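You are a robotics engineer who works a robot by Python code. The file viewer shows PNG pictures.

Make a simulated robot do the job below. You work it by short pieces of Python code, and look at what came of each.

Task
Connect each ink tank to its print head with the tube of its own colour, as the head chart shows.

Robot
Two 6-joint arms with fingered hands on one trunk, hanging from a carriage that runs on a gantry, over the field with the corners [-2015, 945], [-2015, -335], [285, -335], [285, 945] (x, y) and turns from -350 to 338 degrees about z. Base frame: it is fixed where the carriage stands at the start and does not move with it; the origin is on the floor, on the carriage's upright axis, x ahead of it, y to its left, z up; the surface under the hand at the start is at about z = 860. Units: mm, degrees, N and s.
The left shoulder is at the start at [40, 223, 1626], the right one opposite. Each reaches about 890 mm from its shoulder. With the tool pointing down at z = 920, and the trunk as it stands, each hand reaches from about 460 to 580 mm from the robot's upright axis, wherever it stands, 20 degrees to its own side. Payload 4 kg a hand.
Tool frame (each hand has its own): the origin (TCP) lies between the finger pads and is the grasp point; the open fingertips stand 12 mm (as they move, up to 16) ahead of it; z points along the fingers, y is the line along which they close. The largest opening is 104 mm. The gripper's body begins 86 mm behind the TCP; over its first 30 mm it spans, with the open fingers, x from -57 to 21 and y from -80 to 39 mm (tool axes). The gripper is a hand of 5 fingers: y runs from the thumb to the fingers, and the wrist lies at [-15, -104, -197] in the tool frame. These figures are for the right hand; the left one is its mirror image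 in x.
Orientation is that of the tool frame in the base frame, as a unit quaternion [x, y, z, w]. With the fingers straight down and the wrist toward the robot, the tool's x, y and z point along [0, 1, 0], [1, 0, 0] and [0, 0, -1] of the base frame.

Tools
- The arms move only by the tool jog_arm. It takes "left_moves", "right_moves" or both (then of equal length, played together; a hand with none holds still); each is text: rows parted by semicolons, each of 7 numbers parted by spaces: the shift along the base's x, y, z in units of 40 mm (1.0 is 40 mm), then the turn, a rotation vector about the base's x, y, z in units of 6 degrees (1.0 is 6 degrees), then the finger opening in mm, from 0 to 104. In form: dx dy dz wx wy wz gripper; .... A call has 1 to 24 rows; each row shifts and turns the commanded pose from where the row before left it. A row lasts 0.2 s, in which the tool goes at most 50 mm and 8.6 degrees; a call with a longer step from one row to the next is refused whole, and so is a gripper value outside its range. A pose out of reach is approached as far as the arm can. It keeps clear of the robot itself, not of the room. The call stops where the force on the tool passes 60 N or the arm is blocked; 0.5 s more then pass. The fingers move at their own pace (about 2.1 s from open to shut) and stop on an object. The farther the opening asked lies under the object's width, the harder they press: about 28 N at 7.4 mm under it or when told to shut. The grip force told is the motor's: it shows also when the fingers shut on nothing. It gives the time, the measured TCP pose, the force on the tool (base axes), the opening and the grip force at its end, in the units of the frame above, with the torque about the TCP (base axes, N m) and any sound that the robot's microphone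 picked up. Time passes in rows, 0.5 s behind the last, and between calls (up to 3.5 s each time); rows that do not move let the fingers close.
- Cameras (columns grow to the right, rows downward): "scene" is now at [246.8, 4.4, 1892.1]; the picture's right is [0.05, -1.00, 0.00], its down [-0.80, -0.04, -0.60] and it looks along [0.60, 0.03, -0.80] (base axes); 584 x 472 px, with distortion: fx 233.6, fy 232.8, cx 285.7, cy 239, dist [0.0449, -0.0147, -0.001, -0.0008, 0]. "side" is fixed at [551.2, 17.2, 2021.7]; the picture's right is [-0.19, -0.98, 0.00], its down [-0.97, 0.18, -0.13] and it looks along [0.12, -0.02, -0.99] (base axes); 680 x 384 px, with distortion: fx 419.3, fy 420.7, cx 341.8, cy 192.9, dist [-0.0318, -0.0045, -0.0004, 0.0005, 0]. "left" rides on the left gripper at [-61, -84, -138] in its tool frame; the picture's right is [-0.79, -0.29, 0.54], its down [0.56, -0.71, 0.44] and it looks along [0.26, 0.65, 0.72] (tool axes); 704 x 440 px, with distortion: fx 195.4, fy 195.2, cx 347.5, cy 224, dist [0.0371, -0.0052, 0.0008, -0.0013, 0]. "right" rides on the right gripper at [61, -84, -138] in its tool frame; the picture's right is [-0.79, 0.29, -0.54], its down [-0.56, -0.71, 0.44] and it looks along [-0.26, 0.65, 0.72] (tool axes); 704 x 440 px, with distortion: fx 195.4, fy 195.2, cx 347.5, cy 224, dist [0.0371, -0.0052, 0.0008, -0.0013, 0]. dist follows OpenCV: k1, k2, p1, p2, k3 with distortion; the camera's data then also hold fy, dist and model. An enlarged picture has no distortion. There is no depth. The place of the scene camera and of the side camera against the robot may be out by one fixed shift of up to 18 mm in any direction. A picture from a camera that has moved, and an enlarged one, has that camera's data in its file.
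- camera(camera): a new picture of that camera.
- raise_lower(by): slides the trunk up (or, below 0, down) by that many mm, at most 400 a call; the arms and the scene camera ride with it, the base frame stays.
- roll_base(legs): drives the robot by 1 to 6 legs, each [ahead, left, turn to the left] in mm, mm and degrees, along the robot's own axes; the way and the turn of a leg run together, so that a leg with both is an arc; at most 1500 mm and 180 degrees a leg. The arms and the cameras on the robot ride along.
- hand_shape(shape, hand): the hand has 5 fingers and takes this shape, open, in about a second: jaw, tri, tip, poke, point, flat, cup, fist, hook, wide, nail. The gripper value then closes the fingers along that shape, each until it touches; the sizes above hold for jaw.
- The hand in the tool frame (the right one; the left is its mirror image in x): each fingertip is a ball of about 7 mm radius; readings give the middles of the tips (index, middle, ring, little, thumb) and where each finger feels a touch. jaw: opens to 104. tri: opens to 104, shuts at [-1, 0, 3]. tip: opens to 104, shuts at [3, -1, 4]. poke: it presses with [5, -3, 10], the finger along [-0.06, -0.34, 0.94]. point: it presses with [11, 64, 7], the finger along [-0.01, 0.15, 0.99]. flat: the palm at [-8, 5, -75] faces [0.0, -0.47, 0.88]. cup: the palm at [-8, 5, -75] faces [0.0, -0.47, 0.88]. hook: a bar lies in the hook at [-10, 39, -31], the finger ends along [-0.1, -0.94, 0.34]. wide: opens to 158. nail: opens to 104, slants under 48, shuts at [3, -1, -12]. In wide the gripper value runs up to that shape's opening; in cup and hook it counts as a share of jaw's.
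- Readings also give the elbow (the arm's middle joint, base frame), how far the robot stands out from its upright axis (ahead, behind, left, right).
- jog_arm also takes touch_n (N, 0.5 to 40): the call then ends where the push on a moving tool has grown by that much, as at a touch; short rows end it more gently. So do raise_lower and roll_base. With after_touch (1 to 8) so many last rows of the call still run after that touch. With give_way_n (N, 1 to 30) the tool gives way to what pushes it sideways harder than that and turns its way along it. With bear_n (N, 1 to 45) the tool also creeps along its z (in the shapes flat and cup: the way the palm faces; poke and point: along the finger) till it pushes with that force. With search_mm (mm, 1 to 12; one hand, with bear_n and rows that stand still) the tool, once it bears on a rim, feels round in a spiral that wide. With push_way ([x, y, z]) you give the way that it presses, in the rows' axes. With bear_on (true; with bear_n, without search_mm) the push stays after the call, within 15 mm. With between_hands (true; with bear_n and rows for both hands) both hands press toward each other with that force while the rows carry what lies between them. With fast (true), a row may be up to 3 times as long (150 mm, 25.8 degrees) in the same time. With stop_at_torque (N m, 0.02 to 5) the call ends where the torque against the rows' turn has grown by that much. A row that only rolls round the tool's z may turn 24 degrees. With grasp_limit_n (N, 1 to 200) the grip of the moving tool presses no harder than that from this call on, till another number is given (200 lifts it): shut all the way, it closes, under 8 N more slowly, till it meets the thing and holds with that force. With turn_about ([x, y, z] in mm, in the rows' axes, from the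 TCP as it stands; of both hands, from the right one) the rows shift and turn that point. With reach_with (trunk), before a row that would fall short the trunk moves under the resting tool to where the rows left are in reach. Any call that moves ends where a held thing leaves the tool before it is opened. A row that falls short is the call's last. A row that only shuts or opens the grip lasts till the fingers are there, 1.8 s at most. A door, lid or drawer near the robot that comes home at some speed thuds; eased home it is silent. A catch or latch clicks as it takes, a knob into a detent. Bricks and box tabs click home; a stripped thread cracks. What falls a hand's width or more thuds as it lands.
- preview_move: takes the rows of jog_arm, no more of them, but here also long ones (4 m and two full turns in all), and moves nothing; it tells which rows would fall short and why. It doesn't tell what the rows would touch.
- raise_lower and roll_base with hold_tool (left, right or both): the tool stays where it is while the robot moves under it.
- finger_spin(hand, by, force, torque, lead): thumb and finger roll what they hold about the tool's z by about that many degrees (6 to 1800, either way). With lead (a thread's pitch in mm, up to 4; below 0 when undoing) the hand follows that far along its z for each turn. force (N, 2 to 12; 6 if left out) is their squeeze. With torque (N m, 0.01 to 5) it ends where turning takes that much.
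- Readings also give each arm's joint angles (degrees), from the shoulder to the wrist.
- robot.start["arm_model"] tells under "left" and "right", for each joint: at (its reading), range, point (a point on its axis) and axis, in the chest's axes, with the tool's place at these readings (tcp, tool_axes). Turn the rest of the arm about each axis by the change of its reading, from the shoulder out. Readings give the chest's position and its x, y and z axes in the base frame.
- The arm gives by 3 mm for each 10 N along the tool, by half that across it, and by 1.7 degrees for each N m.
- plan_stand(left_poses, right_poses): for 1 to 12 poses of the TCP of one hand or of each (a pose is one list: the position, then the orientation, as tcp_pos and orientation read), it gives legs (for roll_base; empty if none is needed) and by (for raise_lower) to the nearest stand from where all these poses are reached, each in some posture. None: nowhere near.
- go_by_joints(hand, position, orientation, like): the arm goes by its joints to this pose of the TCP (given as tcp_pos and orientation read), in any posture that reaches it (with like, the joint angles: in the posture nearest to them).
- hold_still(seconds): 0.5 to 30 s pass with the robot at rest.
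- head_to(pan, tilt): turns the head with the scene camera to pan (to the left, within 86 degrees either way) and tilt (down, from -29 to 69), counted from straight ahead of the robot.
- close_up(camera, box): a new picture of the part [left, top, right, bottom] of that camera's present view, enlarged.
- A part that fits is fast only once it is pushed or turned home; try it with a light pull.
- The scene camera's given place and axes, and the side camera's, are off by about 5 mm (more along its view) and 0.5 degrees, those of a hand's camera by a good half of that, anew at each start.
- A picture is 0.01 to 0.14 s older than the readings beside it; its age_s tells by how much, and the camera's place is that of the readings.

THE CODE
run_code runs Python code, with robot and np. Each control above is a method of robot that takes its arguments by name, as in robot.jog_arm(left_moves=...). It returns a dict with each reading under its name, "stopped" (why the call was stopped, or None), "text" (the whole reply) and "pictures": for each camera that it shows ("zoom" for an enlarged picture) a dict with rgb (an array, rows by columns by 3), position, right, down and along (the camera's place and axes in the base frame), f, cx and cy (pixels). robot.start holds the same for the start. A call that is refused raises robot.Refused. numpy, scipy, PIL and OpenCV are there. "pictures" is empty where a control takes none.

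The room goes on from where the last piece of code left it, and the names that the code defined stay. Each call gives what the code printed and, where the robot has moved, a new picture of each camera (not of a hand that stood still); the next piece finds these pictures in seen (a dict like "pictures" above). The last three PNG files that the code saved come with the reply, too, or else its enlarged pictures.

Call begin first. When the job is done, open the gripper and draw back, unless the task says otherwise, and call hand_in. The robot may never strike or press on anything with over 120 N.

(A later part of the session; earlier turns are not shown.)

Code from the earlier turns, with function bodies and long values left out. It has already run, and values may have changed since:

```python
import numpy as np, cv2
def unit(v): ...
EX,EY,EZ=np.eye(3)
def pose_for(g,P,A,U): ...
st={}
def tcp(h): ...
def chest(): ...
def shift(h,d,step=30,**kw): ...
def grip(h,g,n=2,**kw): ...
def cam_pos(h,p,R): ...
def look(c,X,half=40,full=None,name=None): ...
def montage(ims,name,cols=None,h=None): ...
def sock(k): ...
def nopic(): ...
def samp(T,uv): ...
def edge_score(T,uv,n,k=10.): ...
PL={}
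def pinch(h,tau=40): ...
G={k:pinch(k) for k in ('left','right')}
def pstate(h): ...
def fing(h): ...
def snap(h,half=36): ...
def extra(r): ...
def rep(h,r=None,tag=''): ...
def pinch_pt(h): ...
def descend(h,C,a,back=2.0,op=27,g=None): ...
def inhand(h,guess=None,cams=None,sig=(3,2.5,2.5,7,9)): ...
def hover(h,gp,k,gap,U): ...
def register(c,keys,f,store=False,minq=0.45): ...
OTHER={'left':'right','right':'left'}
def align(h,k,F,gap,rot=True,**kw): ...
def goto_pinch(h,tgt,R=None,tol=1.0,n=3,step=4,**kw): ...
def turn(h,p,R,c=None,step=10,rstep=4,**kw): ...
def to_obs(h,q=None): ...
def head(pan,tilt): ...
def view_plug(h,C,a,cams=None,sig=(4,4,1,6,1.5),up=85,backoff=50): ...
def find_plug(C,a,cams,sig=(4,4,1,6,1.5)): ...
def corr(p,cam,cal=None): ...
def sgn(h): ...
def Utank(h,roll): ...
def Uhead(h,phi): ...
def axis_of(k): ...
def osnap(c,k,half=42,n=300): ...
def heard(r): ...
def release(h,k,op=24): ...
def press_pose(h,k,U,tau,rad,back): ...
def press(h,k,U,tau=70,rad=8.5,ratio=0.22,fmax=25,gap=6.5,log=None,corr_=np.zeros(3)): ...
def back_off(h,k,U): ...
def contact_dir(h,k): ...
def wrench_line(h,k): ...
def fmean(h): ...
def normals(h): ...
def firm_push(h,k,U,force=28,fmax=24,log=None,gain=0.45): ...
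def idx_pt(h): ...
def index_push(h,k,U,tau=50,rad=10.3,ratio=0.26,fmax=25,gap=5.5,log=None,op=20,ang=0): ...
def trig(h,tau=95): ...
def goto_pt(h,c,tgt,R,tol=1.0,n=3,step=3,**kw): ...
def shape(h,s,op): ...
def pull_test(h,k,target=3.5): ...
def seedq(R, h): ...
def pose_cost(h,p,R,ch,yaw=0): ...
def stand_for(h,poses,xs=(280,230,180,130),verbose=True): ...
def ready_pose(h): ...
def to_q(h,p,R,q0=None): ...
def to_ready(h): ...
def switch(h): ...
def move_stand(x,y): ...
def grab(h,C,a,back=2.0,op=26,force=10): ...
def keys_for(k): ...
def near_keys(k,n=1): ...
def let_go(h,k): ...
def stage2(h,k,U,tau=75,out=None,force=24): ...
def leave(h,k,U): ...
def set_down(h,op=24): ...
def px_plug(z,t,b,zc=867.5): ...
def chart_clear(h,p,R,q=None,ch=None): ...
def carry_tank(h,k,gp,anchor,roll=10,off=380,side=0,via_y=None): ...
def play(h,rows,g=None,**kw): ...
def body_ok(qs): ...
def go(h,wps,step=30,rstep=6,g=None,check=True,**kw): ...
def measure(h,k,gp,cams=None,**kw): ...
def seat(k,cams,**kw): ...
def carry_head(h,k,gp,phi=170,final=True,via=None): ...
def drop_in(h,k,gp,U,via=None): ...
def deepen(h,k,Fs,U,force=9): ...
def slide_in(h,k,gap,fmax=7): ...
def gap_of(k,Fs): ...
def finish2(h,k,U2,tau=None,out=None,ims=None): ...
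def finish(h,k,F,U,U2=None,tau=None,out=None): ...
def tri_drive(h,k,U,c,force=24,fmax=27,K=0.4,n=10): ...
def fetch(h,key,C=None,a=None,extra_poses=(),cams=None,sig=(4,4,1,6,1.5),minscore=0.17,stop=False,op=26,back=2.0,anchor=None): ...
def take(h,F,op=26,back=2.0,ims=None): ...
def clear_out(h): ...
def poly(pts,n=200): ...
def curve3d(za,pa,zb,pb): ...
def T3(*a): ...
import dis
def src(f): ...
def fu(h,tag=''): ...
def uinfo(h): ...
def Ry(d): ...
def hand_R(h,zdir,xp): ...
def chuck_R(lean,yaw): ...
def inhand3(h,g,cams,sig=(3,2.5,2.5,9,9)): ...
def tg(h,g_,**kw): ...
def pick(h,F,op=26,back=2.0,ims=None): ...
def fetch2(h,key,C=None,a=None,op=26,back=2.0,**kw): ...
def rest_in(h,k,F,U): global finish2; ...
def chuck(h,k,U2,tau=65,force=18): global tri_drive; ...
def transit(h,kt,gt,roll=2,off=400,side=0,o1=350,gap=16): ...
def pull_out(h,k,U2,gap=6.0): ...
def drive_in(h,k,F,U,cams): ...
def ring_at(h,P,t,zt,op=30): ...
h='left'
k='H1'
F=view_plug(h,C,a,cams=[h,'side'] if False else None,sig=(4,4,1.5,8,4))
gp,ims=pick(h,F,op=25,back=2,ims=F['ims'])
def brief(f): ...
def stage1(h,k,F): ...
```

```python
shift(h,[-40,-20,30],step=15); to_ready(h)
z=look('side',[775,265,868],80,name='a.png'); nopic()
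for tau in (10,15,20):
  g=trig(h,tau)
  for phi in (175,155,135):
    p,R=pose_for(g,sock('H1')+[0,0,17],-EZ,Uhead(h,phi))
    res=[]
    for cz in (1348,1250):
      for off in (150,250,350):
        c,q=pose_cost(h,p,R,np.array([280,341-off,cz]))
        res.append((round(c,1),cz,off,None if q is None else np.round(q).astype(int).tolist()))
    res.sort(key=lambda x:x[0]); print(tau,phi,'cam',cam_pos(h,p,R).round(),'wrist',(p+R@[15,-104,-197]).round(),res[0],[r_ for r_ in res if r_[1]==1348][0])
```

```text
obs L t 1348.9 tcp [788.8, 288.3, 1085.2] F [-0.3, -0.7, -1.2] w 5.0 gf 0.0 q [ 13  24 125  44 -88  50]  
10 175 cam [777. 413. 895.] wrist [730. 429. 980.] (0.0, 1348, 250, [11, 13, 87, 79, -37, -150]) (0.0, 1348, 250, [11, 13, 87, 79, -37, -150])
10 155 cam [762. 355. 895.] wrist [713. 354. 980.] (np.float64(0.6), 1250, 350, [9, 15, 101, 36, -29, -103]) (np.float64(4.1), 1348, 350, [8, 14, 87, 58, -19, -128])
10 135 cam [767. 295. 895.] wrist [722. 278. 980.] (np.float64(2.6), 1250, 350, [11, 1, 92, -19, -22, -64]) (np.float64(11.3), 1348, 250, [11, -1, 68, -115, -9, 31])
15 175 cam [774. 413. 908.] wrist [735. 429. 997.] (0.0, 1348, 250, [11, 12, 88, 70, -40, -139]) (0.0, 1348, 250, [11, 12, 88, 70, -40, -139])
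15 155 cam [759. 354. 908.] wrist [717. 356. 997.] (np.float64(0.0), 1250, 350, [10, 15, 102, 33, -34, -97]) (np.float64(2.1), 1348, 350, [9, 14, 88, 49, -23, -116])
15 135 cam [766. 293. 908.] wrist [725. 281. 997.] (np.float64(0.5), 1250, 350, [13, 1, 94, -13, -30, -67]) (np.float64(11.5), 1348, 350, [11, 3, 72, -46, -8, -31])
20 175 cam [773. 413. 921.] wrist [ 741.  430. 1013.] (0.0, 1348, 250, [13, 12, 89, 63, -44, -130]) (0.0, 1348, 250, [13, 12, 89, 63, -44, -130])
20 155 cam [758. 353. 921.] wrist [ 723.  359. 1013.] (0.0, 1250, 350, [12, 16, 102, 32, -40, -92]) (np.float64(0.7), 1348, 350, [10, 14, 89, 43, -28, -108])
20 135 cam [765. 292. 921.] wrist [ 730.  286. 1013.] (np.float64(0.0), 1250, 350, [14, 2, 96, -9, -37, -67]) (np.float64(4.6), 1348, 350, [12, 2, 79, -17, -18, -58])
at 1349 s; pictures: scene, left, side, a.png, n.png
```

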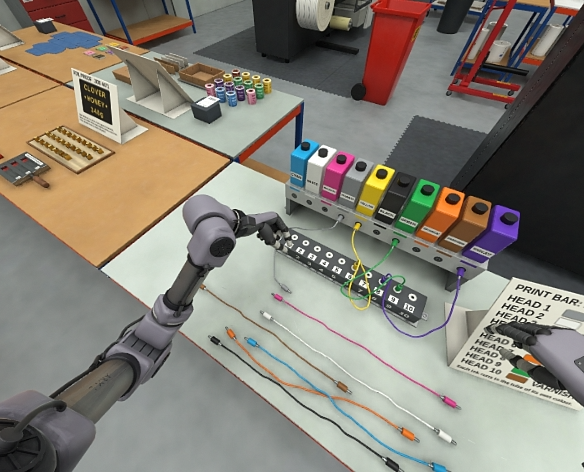

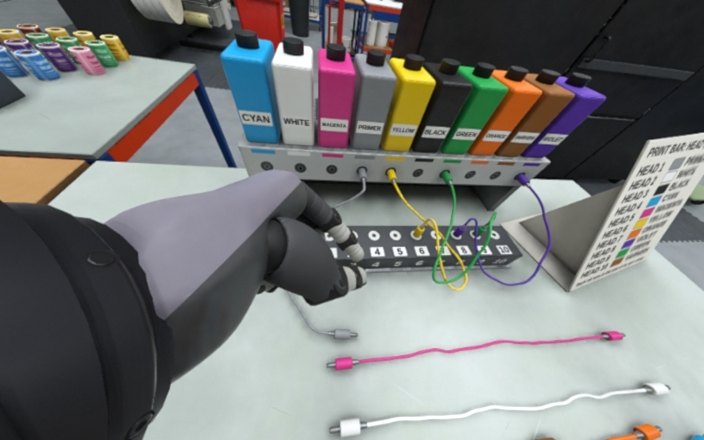

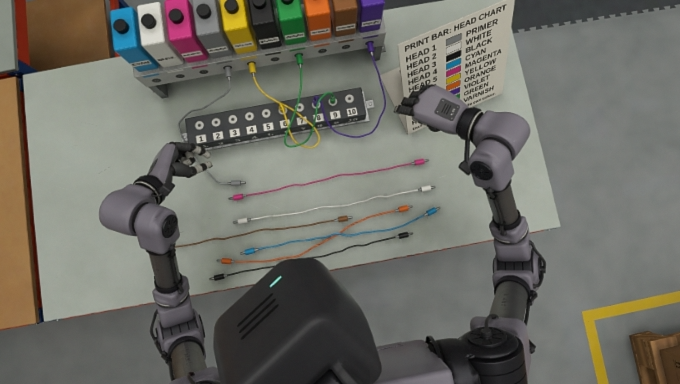

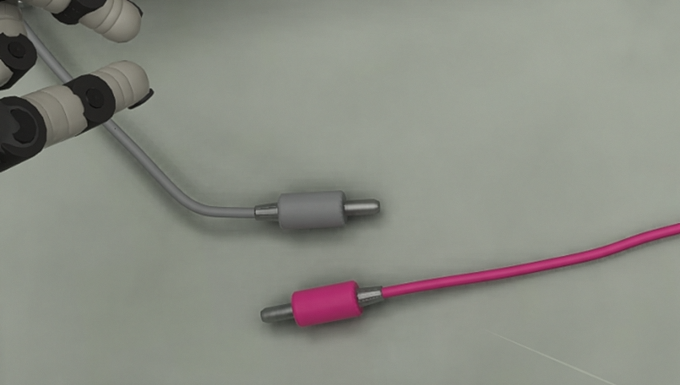

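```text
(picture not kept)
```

```python
G40=dict(G)
def g3(h,tau):
    c,a_,u_=trig(h,tau); return (np.array([-1.5*sgn(h),-1.0,3.5]),a_,u_)
def ready_pose(h):
    cp,_=chest(); return pose_for(G40[h],[cp[0]+510,cp[1]-sgn(h)*230,1085],sgn(h)*EY,EZ)
G[h]=g3(h,15)
shape(h,'tri',23)
C,a=px_plug(z,(380,206),(255,212)); print(C,a); PL['greyR']=(C,a)
out=fetch(h,'greyR',C=C,a=a,stop=True,op=23); F=out[0]
a=unit(F['a']*[1,1,0]); descend(h,F['C'],a,back=1,op=23); print(st[h+'_fingertips'],st.get(h+'_touch'))
z3=look('right',F['C'],45,name='c.png'); z4=look('left',F['C'],40,name='d.png')
```

```text
[768.67 277.09 867.5 ] [-0.13 -0.99  0.  ]
stand 0.0 279 52 [[3, 4, 106, 21, -72, -1], [6, 17, 115, 31, -82, 8], [13, 21, 123, 35, -94, 16]]
plug [767.58 275.54 866.92] dir -97.5 pitch -1.1 score [0.42, 0.42] off [-0.94 -1.26]
STOPPED after view
down L t 1360.3 tcp [768.4, 275.4, 875.8] F [-0.6, 0.3, 2.4] w 22.4 gf 0.0 q [  3   4 106  20 -73  -1] touch row 10 
  pinch-C [-0.21 -0.45  5.11]
  w 22.4 gf 0.0 idx [-6.6, 18.4, 3.6] thumb [0.1, -20.4, 2.9] touch [None, None] [[14.3, 15.9, 11.8]]
[[-6.6, 18.4, 3.6], [10.2, 18.1, 4.5], [26.2, -6.5, -55.4], [41.4, -9.7, -62.5], [0.1, -20.4, 2.9]] [None, [14.3, 15.9, 11.8], None, None, None]
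at 1360 s; pictures: scene, left, side, a.png, c.png, d.png
```

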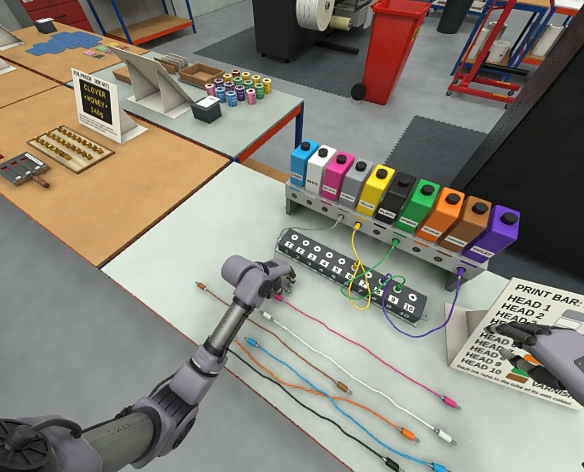

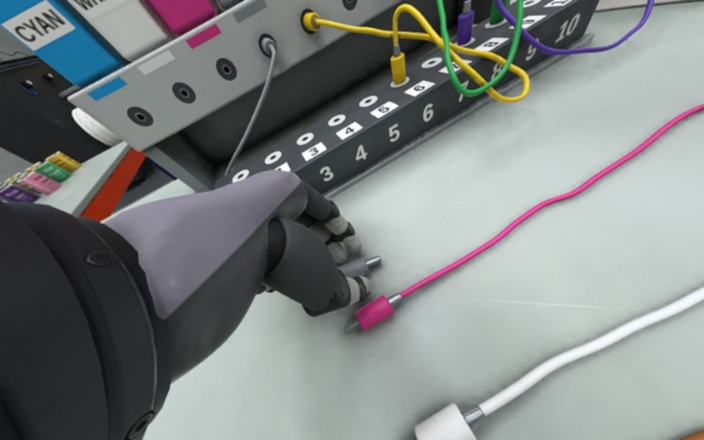

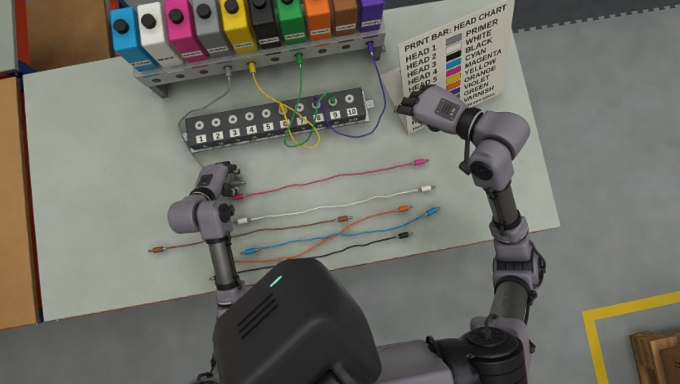

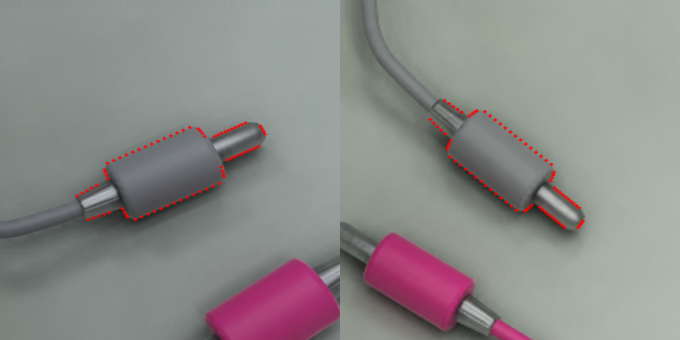

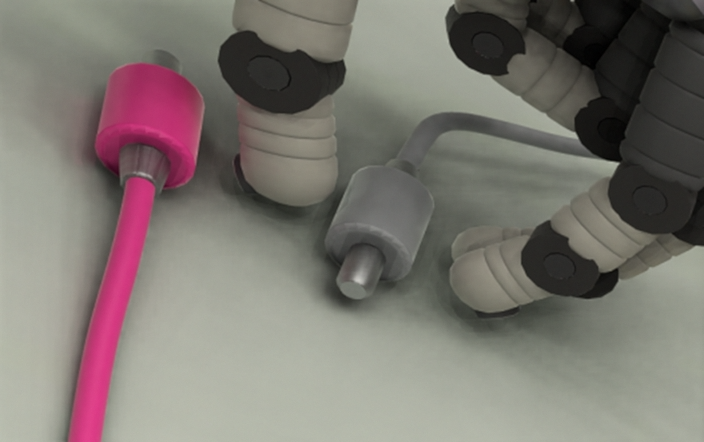

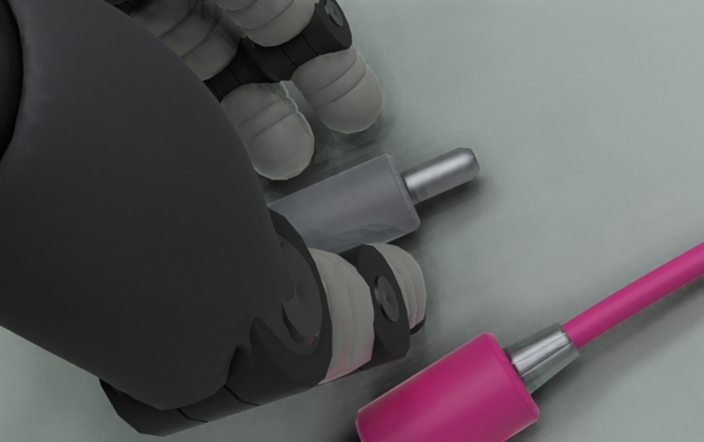

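```python
def tipsz(h):
    p,R=tcp(h); T=np.array(st[h+'_fingertips']); W=(R@T.T).T+p
    print('  tips z idx %.1f mid %.1f th %.1f'%(W[0,2],W[1,2],W[4,2]),'F',st[h+'_force'],'touch',[t is not None for t in (st.get(h+'_touch') or [])],'w',st[h+'_grip_width'],'gf',st[h+'_grip_force'])
tipsz(h)
for i in range(2):
    shift(h,[0,0,-2],step=1); tipsz(h)
    if st[h+'_force'][2]>8: break
nopic()
```

```text
tips z idx 874.1 mid 868.9 th 872.9 F [-0.6, 0.3, 2.4] touch [False, True, False, False, False] w 22.4 gf 0.0
  tips z idx 872.1 mid 867.9 th 870.9 F [-1.1, -0.5, 2.4] touch [False, True, False, False, False] w 22.9 gf 0.0
  tips z idx 872.2 mid 868.0 th 870.9 F [-1.1, -0.4, 6.1] touch [False, True, False, False, False] w 22.9 gf 0.0
at 1362 s; pictures: scene, side, n.png
```

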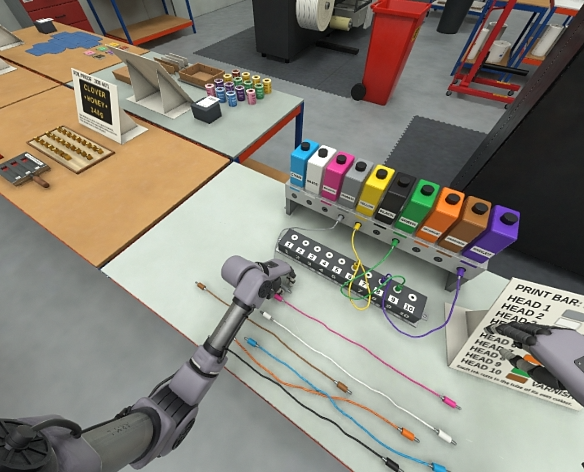

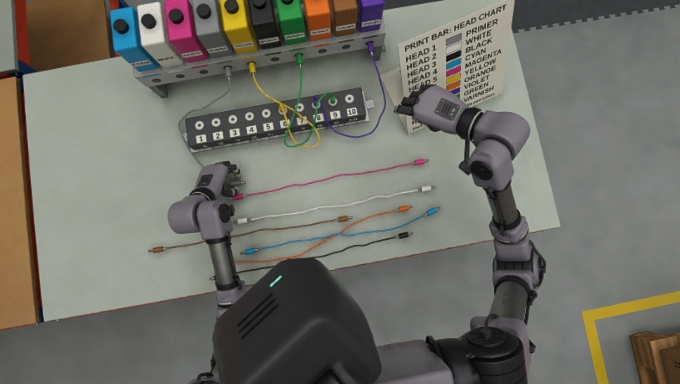

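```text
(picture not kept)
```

```python
def g3(h,tau,roll=3):
    c,a_,u_=trig(h,tau); return (np.array([-1.5*sgn(h),-1.0,3.5]),a_,unit(u_+np.tan(np.radians(roll))*EY))
shift(h,[0,0,14],step=4)
G[h]=g3(h,9)
descend(h,F['C'],a,back=1,op=23); tipsz(h)
for g_ in (17,13,10,7,0):
    tg(h,g_,grasp_limit_n=10); tipsz(h)
for dz in (4,16): shift(h,[0,0,dz],step=3 if dz<5 else 5); tipsz(h)
tg(h,0,grasp_limit_n=20); tg(h,0); tipsz(h); print(st[h+'_touch'])
Fi=inhand(h); montage(Fi['ims'],'a.png')
z3=look('right',pinch_pt(h),45,name='c.png'); nopic()
```

```text
down L t 1366.7 tcp [768.9, 274.3, 874.9] F [0.0, 0.6, 1.3] w 22.8 gf 0.0 q [  1   0 107  13 -70  -5] touch row 10 
  pinch-C [ 0.52 -1.21  4.24]
  w 22.8 gf 0.0 idx [-6.6, 18.4, 3.6] thumb [0.1, -20.4, 2.9] touch [None, None] [[14.7, 17.7, 12.3]]
  tips z idx 873.4 mid 870.0 th 871.0 F [0.0, 0.6, 1.3] touch [False, True, False, False, False] w 22.8 gf 0.0
  tips z idx 874.1 mid 870.9 th 873.5 F [-0.7, 0.3, 0.8] touch [True, True, False, False, True] w 14.8 gf 2.3
  tips z idx 874.2 mid 870.9 th 873.5 F [0.2, 0.3, 1.3] touch [True, True, False, False, True] w 13.4 gf 4.3
  tips z idx 874.2 mid 871.2 th 872.8 F [-0.2, 0.1, 1.9] touch [True, True, False, False, True] w 13.0 gf 9.3
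  tips z idx 874.2 mid 871.2 th 872.8 F [-0.3, 0.3, 0.9] touch [True, True, False, False, True] w 13.0 gf 10.2
  tips z idx 874.2 mid 871.2 th 872.8 F [0.8, 0.4, 1.0] touch [True, True, False, False, True] w 13.0 gf 10.0
  tips z idx 875.2 mid 872.2 th 873.8 F [0.4, 0.2, -0.6] touch [True, True, False, False, True] w 12.9 gf 10.1
  tips z idx 890.4 mid 887.4 th 889.0 F [0.2, -0.7, -0.3] touch [True, True, False, False, True] w 12.9 gf 9.9
  tips z idx 890.2 mid 887.3 th 888.7 F [0.2, -0.6, -0.3] touch [True, True, False, False, True] w 11.0 gf 20.3
[[-5.9, 7.2, 3.6], [9.4, 7.1, 4.1], None, None, [0.5, -5.5, 4.4]]
inhand dC(a,lat,u) [-0.96  2.13 -3.76] yaw,pitch [1.65 0.22] score [0.2, 0.18] off [-0.35 -0.79]
at 1376 s; pictures: scene, left, side, a.png, c.png, n.png
```

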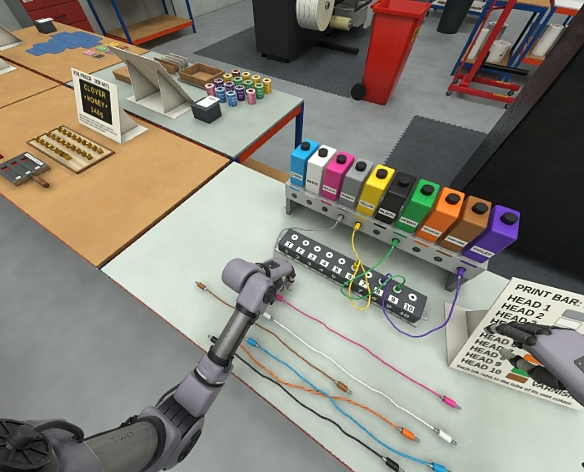

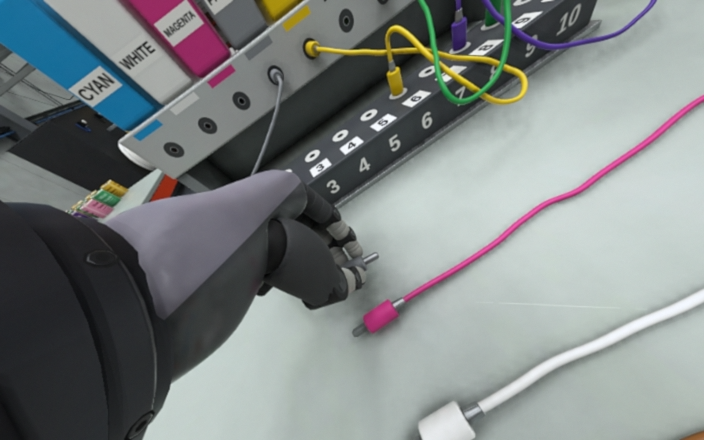

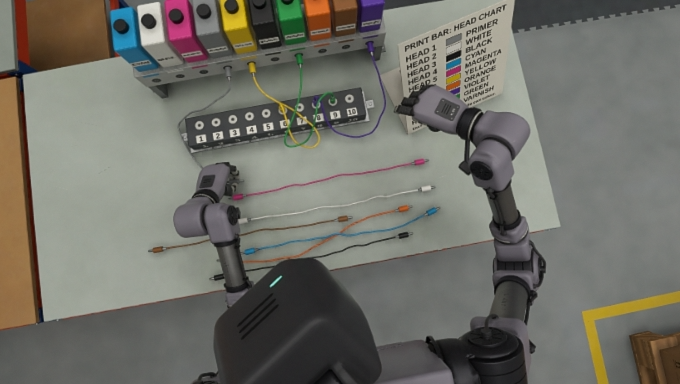

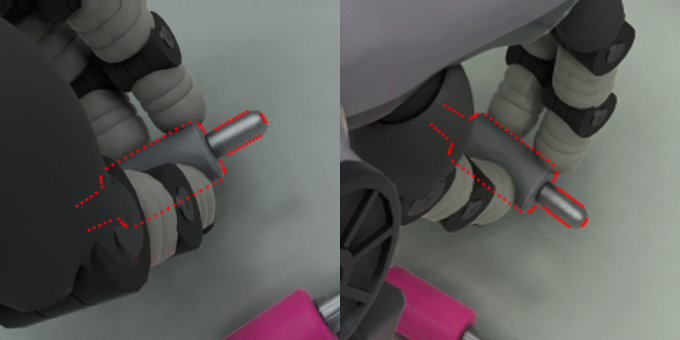

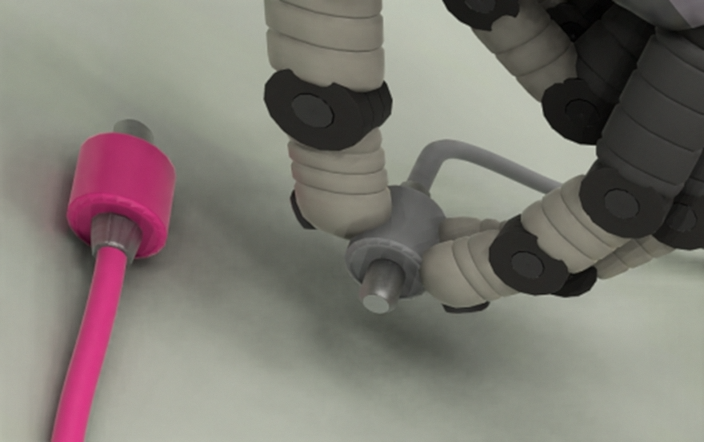

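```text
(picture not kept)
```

```python
def pick3(h,F,op=23,back=2.5,ims=None,force=18):
    ims=list(ims or [])
    a=unit(F['a']*[1,1,0]); descend(h,F['C'],a,back=back,op=op)
    for i in range(3):
        if st[h+'_force'][2]>3.0: break
        shift(h,[0,0,-1.5],step=0.75)
    tipsz(h); ims.append(snap(h))
    p,R=tcp(h); W=(R@np.array(st[h+'_fingertips']).T).T+p
    if W[1,2]-F['C'][2]>4.2:
        montage(ims,'a.png',h=200); print('STOPPED: fingers stand too high'); return None,ims
    for g_ in (17,13,10,0): tg(h,g_,grasp_limit_n=10)
    tipsz(h)
    for dz in (5,15): shift(h,[0,0,dz],step=3 if dz<6 else 5)
    tg(h,0,grasp_limit_n=force); tipsz(h); g1=st[h+'_grip_force']
    tch=[t is not None for t in (st.get(h+'_touch') or [None]*5)]
    if g1<9 or not(tch[0] and tch[1] and tch[4]):
        ims.append(snap(h)); montage(ims,'a.png',h=200); print('STOPPED: weak grip'); return None,ims
    shift(h,-20*a+[0,0,45],step=12); tipsz(h)
    Fi=inhand(h); ims+=Fi['ims']; montage(ims,'a.png',h=200)
    return Fi['g'],ims
r=shift(h,[0,0,-19],step=2.5,touch_n=2); grip(h,23,3); shift(h,[0,0,15],step=4)
F=view_plug(h,F['C'],a)
gp,ims=pick3(h,F,ims=F['ims']); nopic()
```

```text
plug [769.05 275.62 866.38] dir -94.6 pitch -1.1 score [0.46, 0.42] off [-0.32 -1.21]
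down L t 1386.2 tcp [769.7, 278.2, 873.2] F [-0.8, 0.6, 1.3] w 22.4 gf 0.0 q [  1  -1 107  10 -69  -3] touch row 11 
  pinch-C [-0.28  1.09  3.09]
  w 22.4 gf 0.0 idx [-7.6, 19.1, 3.7] thumb [-0.3, -19.4, 3.8] touch None 
  tips z idx 871.5 mid 869.0 th 868.3 F [0.0, 0.7, 3.7] touch [False, False, False, False, True] w 22.3 gf 0.0
  tips z idx 870.9 mid 869.7 th 869.9 F [-0.6, -0.4, 3.8] touch [True, True, False, False, True] w 12.8 gf 9.9
  tips z idx 888.3 mid 885.6 th 888.3 F [-0.1, 1.0, 0.0] touch [True, True, False, False, True] w 11.8 gf 12.1
  tips z idx 934.3 mid 931.6 th 934.3 F [-0.8, -0.5, -0.3] touch [True, True, False, False, True] w 11.8 gf 12.0
inhand dC(a,lat,u) [ 0.67  1.81 -3.71] yaw,pitch [0.14 4.  ] score [0.36, 0.37] off [ 0.37 -0.63]
at 1395 s; pictures: scene, left, side, a.png, n.png
```

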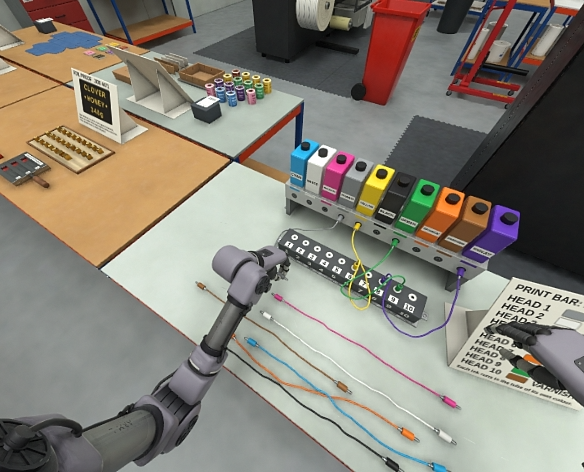

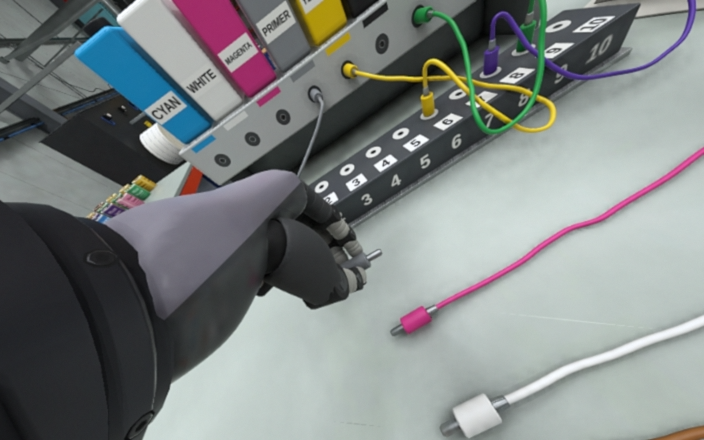

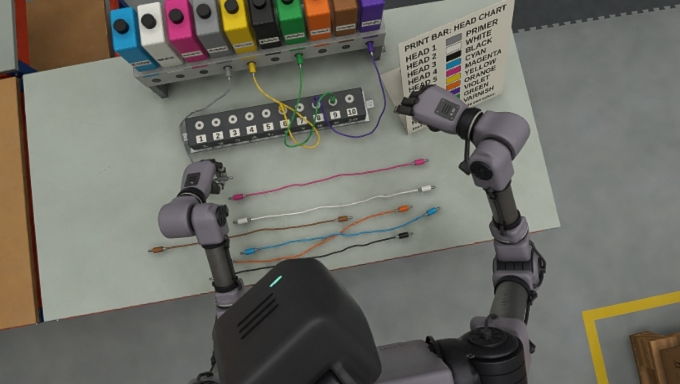

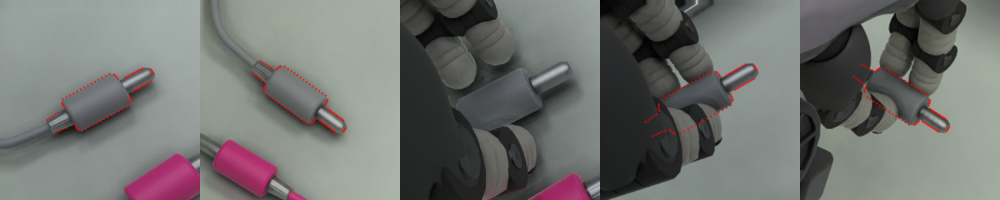

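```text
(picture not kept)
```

```python
def carry_head3(h,k,gp,phi=172,gap=45,zc=1040):
    U=Uhead(h,phi); S=sock(k); P=pinch_pt(h)
    via=pose_for(gp,[890,S[1],zc],-EZ,U)
    poses=[hover(h,gp,k,-10,U),pose_for(trig(h,70),S+[0,0,25],-EZ,Uhead(h,min(phi,160))),via]
    x,y=stand_for(h,poses,xs=(280,))
    shift(h,[max(0,760-P[0])*0.6,0,1030-P[2]],step=15)
    move_stand(x,y); tipsz(h)
    go(h,[via,hover(h,gp,k,gap+30,U)],step=15,rstep=4)
    r=go(h,[hover(h,gp,k,gap,U)],step=5,touch_n=3); rep(h,tag='above'); tipsz(h)
    return U
k='H1'
U=carry_head3(h,k,gp)
z3=look('right',sock(k)+[-50,0,30],130,name='c.png'); z4=look('left',sock(k)+[0,0,35],70,name='d.png')
```

```text
stand 2.2 280 121 [[10, 10, 87, 83, -34, -160], [34, 3, 77, 31, -81, -74], [2, 10, 113, 58, -40, -129]]
rolled [279.8, 122.2, 1348.6] [279.6, 121.3, 0.2] None []
  tips z idx 1033.1 mid 1030.4 th 1033.1 F [-0.8, 0.1, -0.3] touch [True, True, False, False, True] w 11.8 gf 12.3
above L t 1408.0 tcp [926.4, 341.9, 983.8] F [-0.4, -0.2, -0.3] w 9.9 gf 13.1 q [   9    9   96   70  -36 -145]  
  tips z idx 977.3 mid 993.4 th 983.8 F [-0.4, -0.2, -0.3] touch [True, True, False, False, True] w 9.9 gf 13.1
at 1408 s; pictures: scene, right, left, side, c.png, d.png
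```

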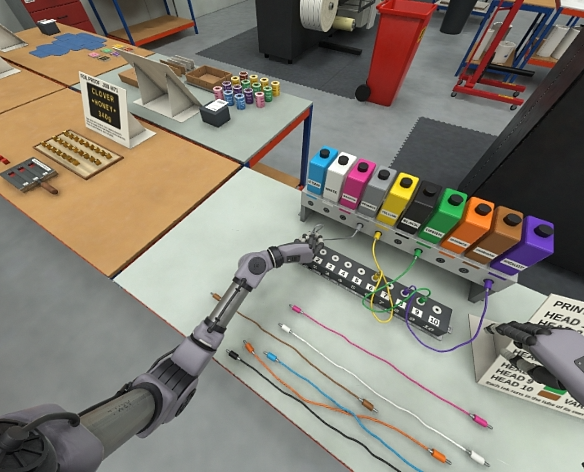

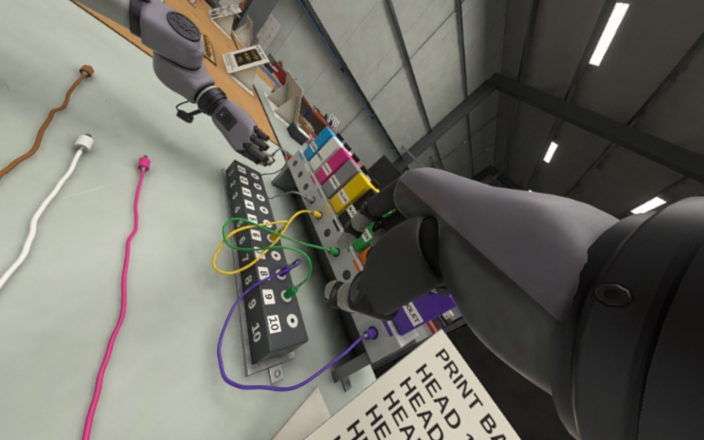

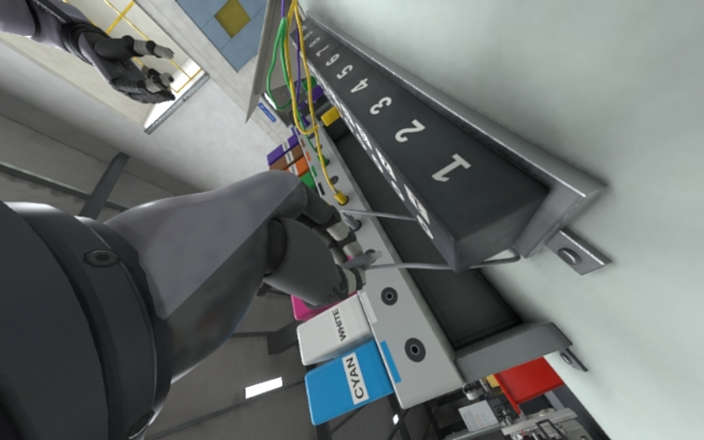

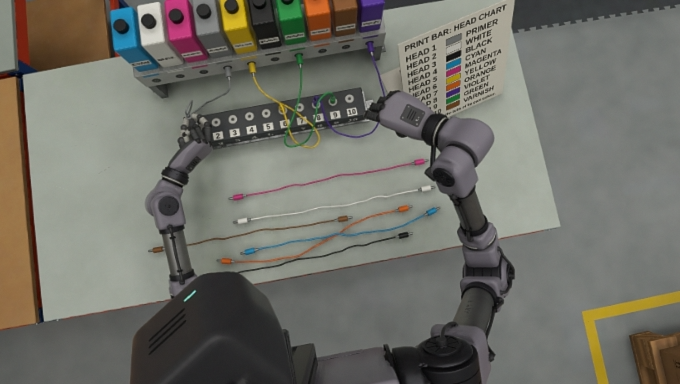

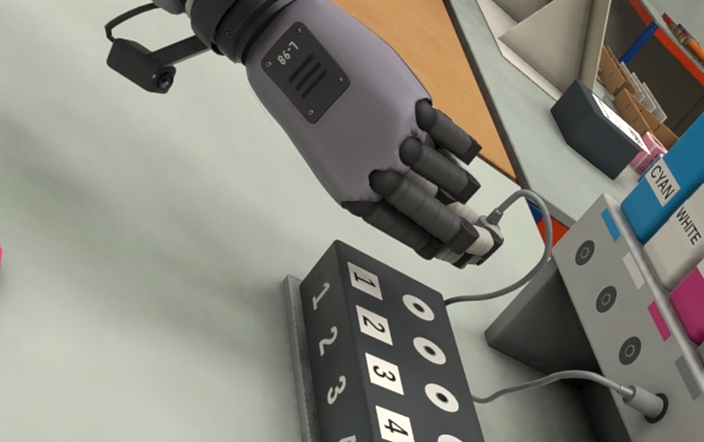

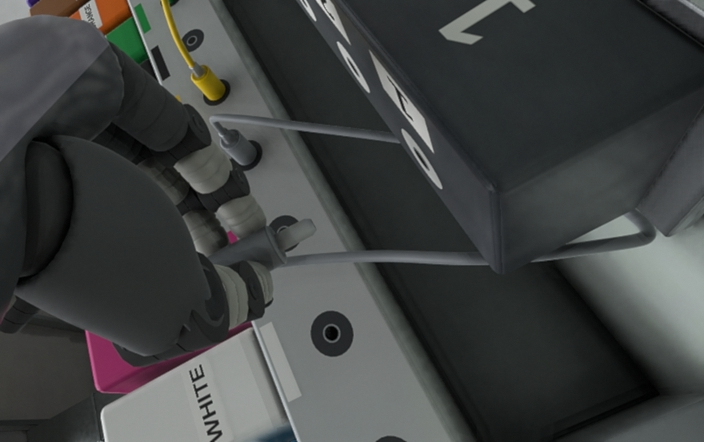

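```python
r=go(h,[hover(h,gp,k,24,U)],step=4,touch_n=3); rep(h,tag='above'); tipsz(h)
C4=[h,OTHER[h],'side','scene']
F=measure(h,k,gp,cams=C4); montage(F['ims'],'a.png'); print(F['g'],F['x'][5:]); nopic()
```

```text
above L t 1409.3 tcp [924.8, 341.2, 965.2] F [-0.1, 0.5, -0.1] w 10.8 gf 12.5 q [   9    9   93   74  -36 -150]  
  tips z idx 957.6 mid 974.9 th 965.1 F [-0.1, 0.5, -0.1] touch [True, True, False, False, True] w 10.8 gf 12.5
[('left', [0.0, 0.0, 0.0], []), ('right', [0.5, -0.5, -0.5], ['H1', 'H2', 'H3']), ('side', [-0.1, -0.0, -0.0], ['H2', 'H3']), ('scene', [0.2, 0.2, 0.2], ['H2', 'H3'])]
meas lat [ 0.93 -2.32  0.  ] gap 23.7 axis [ 0.08 -0.02 -1.  ] ang 4.6 score [0.23, 0.26, 0.16, 0.12] | inhand [ 1.32  3.2  -3.69] [ 1.86 -0.26]
(array([0.8 , 2.  , 7.51]), array([-0.99,  0.03,  0.16]), array([-0.16,  0.05, -0.99])) [-0.07  0.14 -0.56 -0.16 -0.42 -0.37]
at 1409 s; pictures: scene, left, side, a.png, n.png
```

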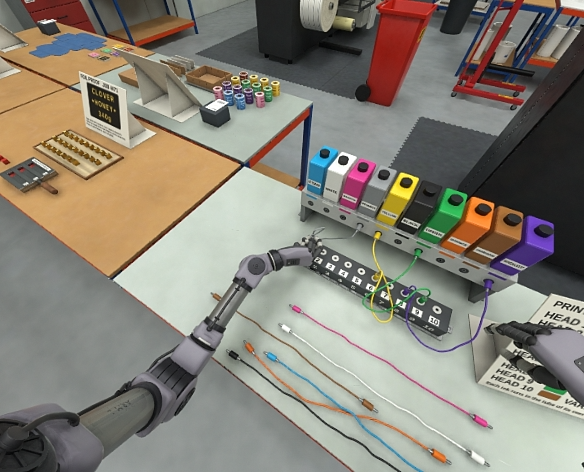

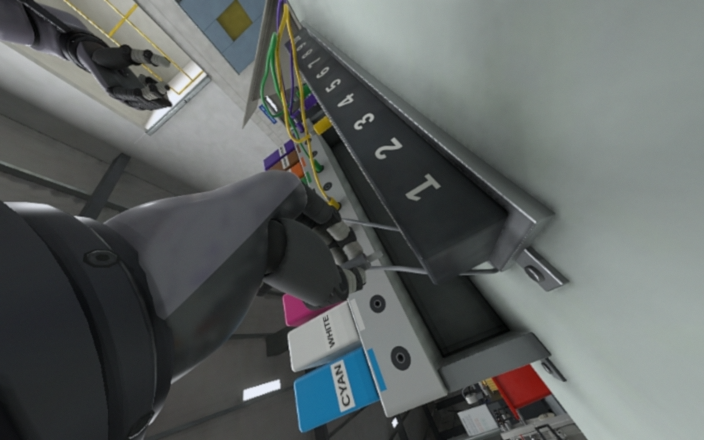

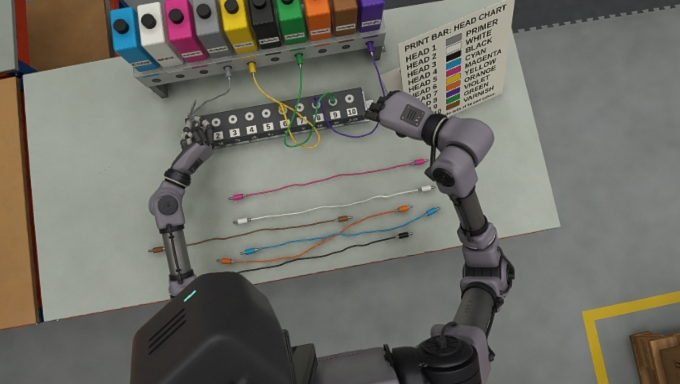

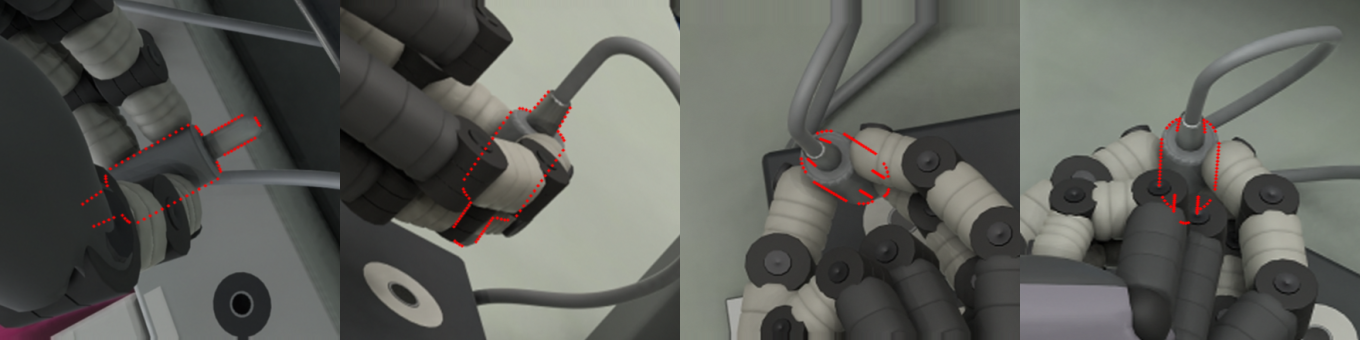

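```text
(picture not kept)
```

```python
align(h,k,F,15); F=measure(h,k,F['g'],cams=C4,sig=(2,2,2,3,3))
align(h,k,F,8); F=measure(h,k,F['g'],cams=C4,sig=(1.5,1.5,1.5,3,3))
if np.linalg.norm(F['lat'])>0.7:
    align(h,k,F,5); F=measure(h,k,F['g'],cams=C4,sig=(1.5,1.5,1.5,2,2))
ims=list(F['ims']); p0=tcp(h)[0]
r=shift(h,-EZ*(F['gap']+4.5),step=0.7,touch_n=1.5); rep(h,tag='entry'); tipsz(h); print('depth',(p0-tcp(h)[0])[2]-F['gap'])
F=measure(h,k,F['g'],cams=C4,sig=(1.5,1.5,1.5,3,3)); montage(ims+F['ims'],'a.png',4,h=300)
z3=look('right',sock(k)+[-50,0,10],110,name='c.png'); nopic()
```

```text
[('left', [0.0, 0.0, 0.0], []), ('right', [0.4, -0.5, -0.5], ['H1', 'H2', 'H3']), ('side', [-0.1, -0.0, -0.0], ['H2', 'H3']), ('scene', [0.3, 0.2, 0.2], ['H2', 'H3'])]
meas lat [ 0.49 -0.43  0.  ] gap 13.8 axis [ 0.01 -0.03 -1.  ] ang 1.9 score [0.21, 0.21, 0.16, 0.11] | inhand [ 2.62  2.93 -3.55] [ 3.91 -0.55]
[('left', [0.0, 0.0, 0.0], []), ('right', [0.5, -0.5, -0.6], ['H1', 'H2', 'H3']), ('side', [-0.1, -0.0, -0.0], ['H2', 'H3']), ('scene', [0.3, 0.1, 0.2], ['H2', 'H3'])]
meas lat [-0.18  0.47  0.  ] gap 6.7 axis [-0.03 -0.02 -1.  ] ang 2.1 score [0.22, 0.16, 0.15, 0.14] | inhand [ 4.18  3.63 -4.89] [4.6  1.33]
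entry L t 1415.4 tcp [927.7, 341.4, 940.1] F [0.9, -0.6, 0.3] w 11.9 gf 12.1 q [  10    8   91   65  -39 -144] touch row 16 
  tips z idx 933.1 mid 948.6 th 941.8 F [0.9, -0.6, 0.3] touch [True, True, False, False, True] w 11.9 gf 12.1
depth 5.11955204827234
[('left', [0.0, 0.0, 0.0], []), ('right', [0.5, -0.5, -0.6], ['H1', 'H2', 'H3']), ('side', [-0.1, -0.0, -0.0], ['H2', 'H3']), ('scene', [0.2, 0.2, 0.1], ['H2', 'H3'])]
meas lat [-0.89  1.16  0.  ] gap -1.7 axis [-0.06  0.07 -1.  ] ang 5.2 score [0.23, 0.17, 0.17, 0.15] | inhand [ 0.93  2.22 -2.79] [-0.42  2.2 ]
at 1415 s; pictures: scene, left, side, a.png, c.png, n.png
```

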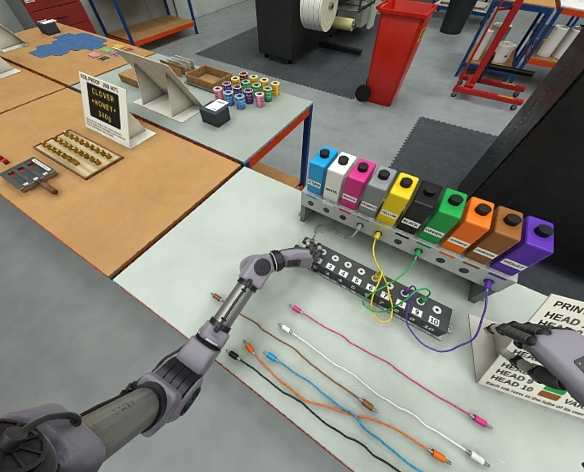

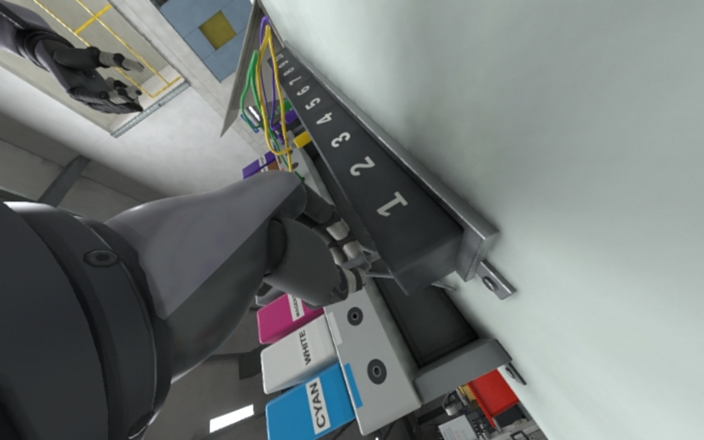

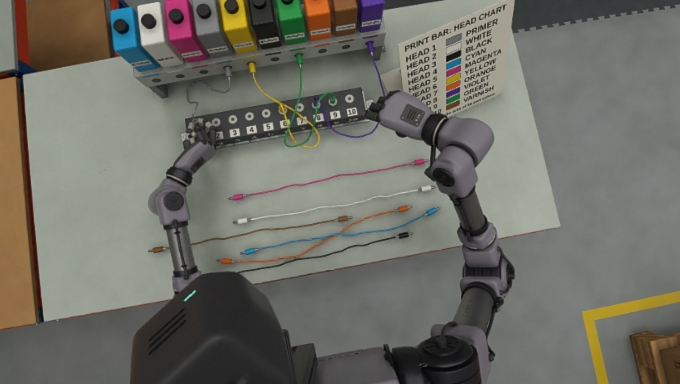

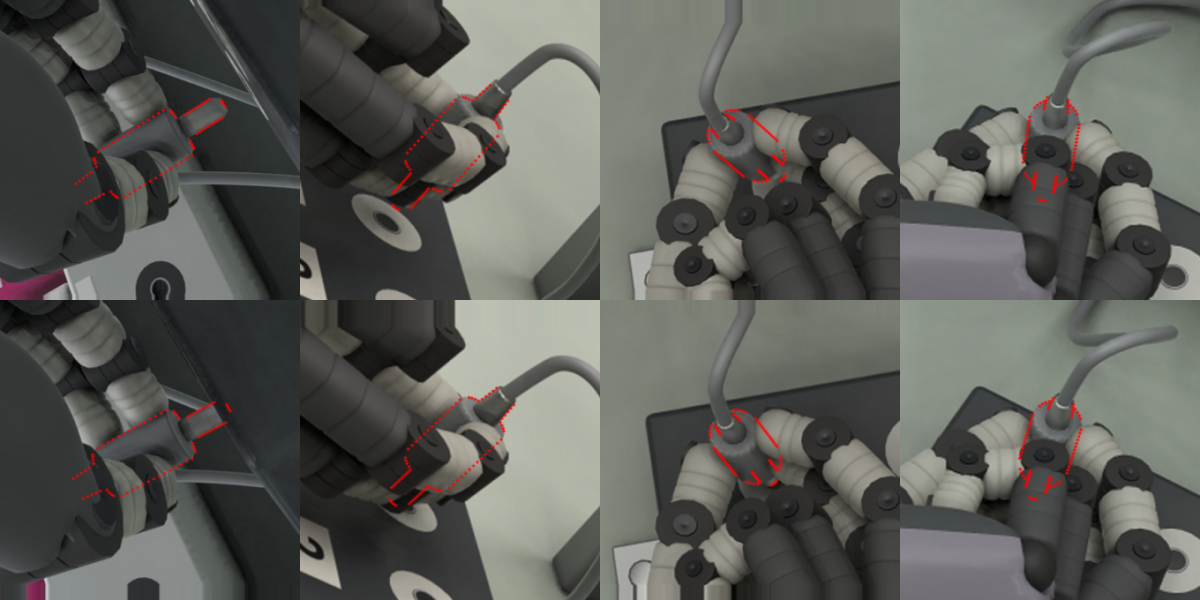

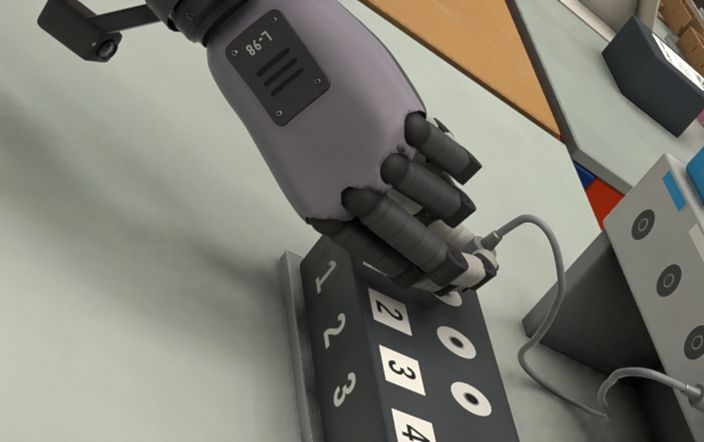

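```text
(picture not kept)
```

```python
slide_in(h,k,-2.5,fmax=5.5); tipsz(h)
i0=osnap(h,k)
let_go(h,k)
r=shift(h,[-8,0,25],step=4,touch_n=3); rep(h)
Fs=seat(k,[h,OTHER[h]]); montage([i0]+Fs['ims'],'a.png',h=300); nopic()
```

```text
in ['1.5:0.6N', '3.5:4.0N', '3.7:4.6N', '8.2:5.2N', '8.2:10.0N']
  tips z idx 926.7 mid 943.2 th 935.0 F [-3.4, -1.5, 10.0] touch [True, True, False, False, True] w 9.0 gf 17.8
 L t 1425.5 tcp [918.8, 343.1, 969.7] F [-1.0, -0.3, 0.4] w 27.4 gf 0.1 q [   9    8   98   59  -41 -137]  
H1 shoulder gap 6.8 lat [ 0.91 -0.27  0.  ] axis [-0.04  0.   -1.  ] [0.33, 0.22]
at 1426 s; pictures: scene, left, side, a.png, n.png
```

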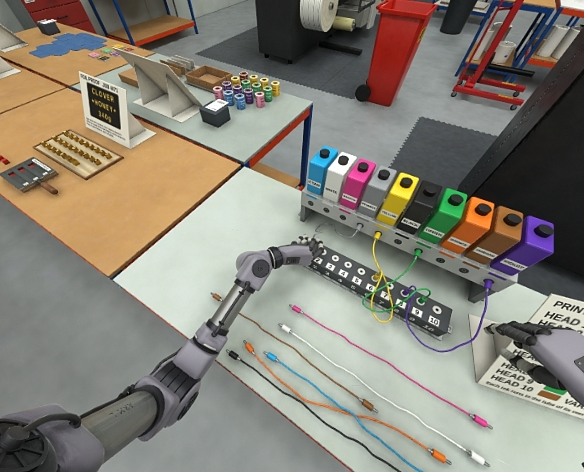

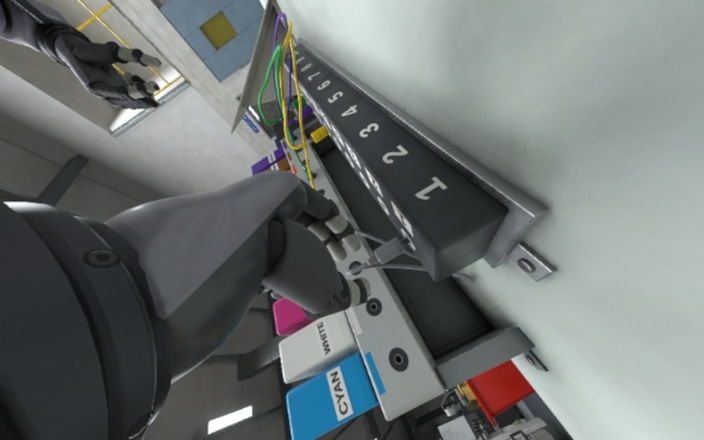

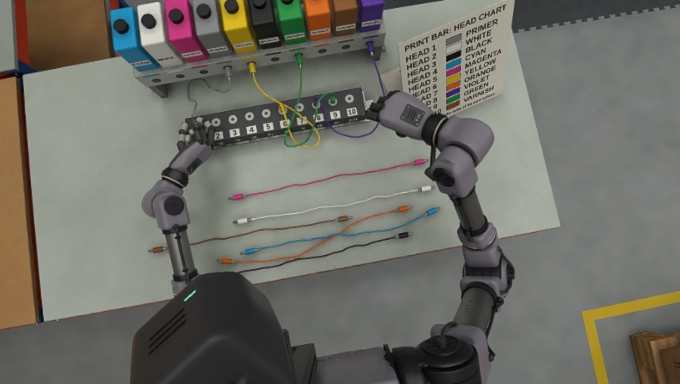

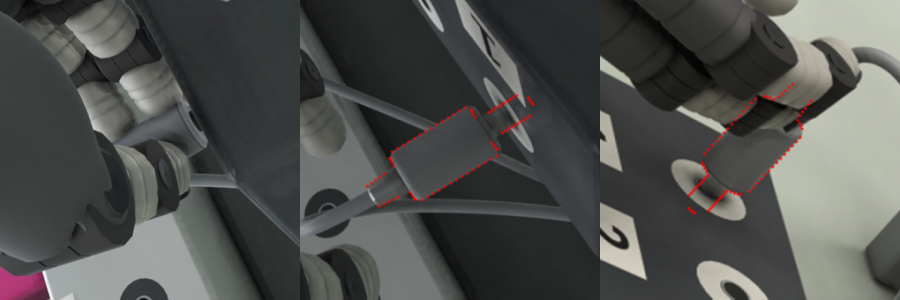

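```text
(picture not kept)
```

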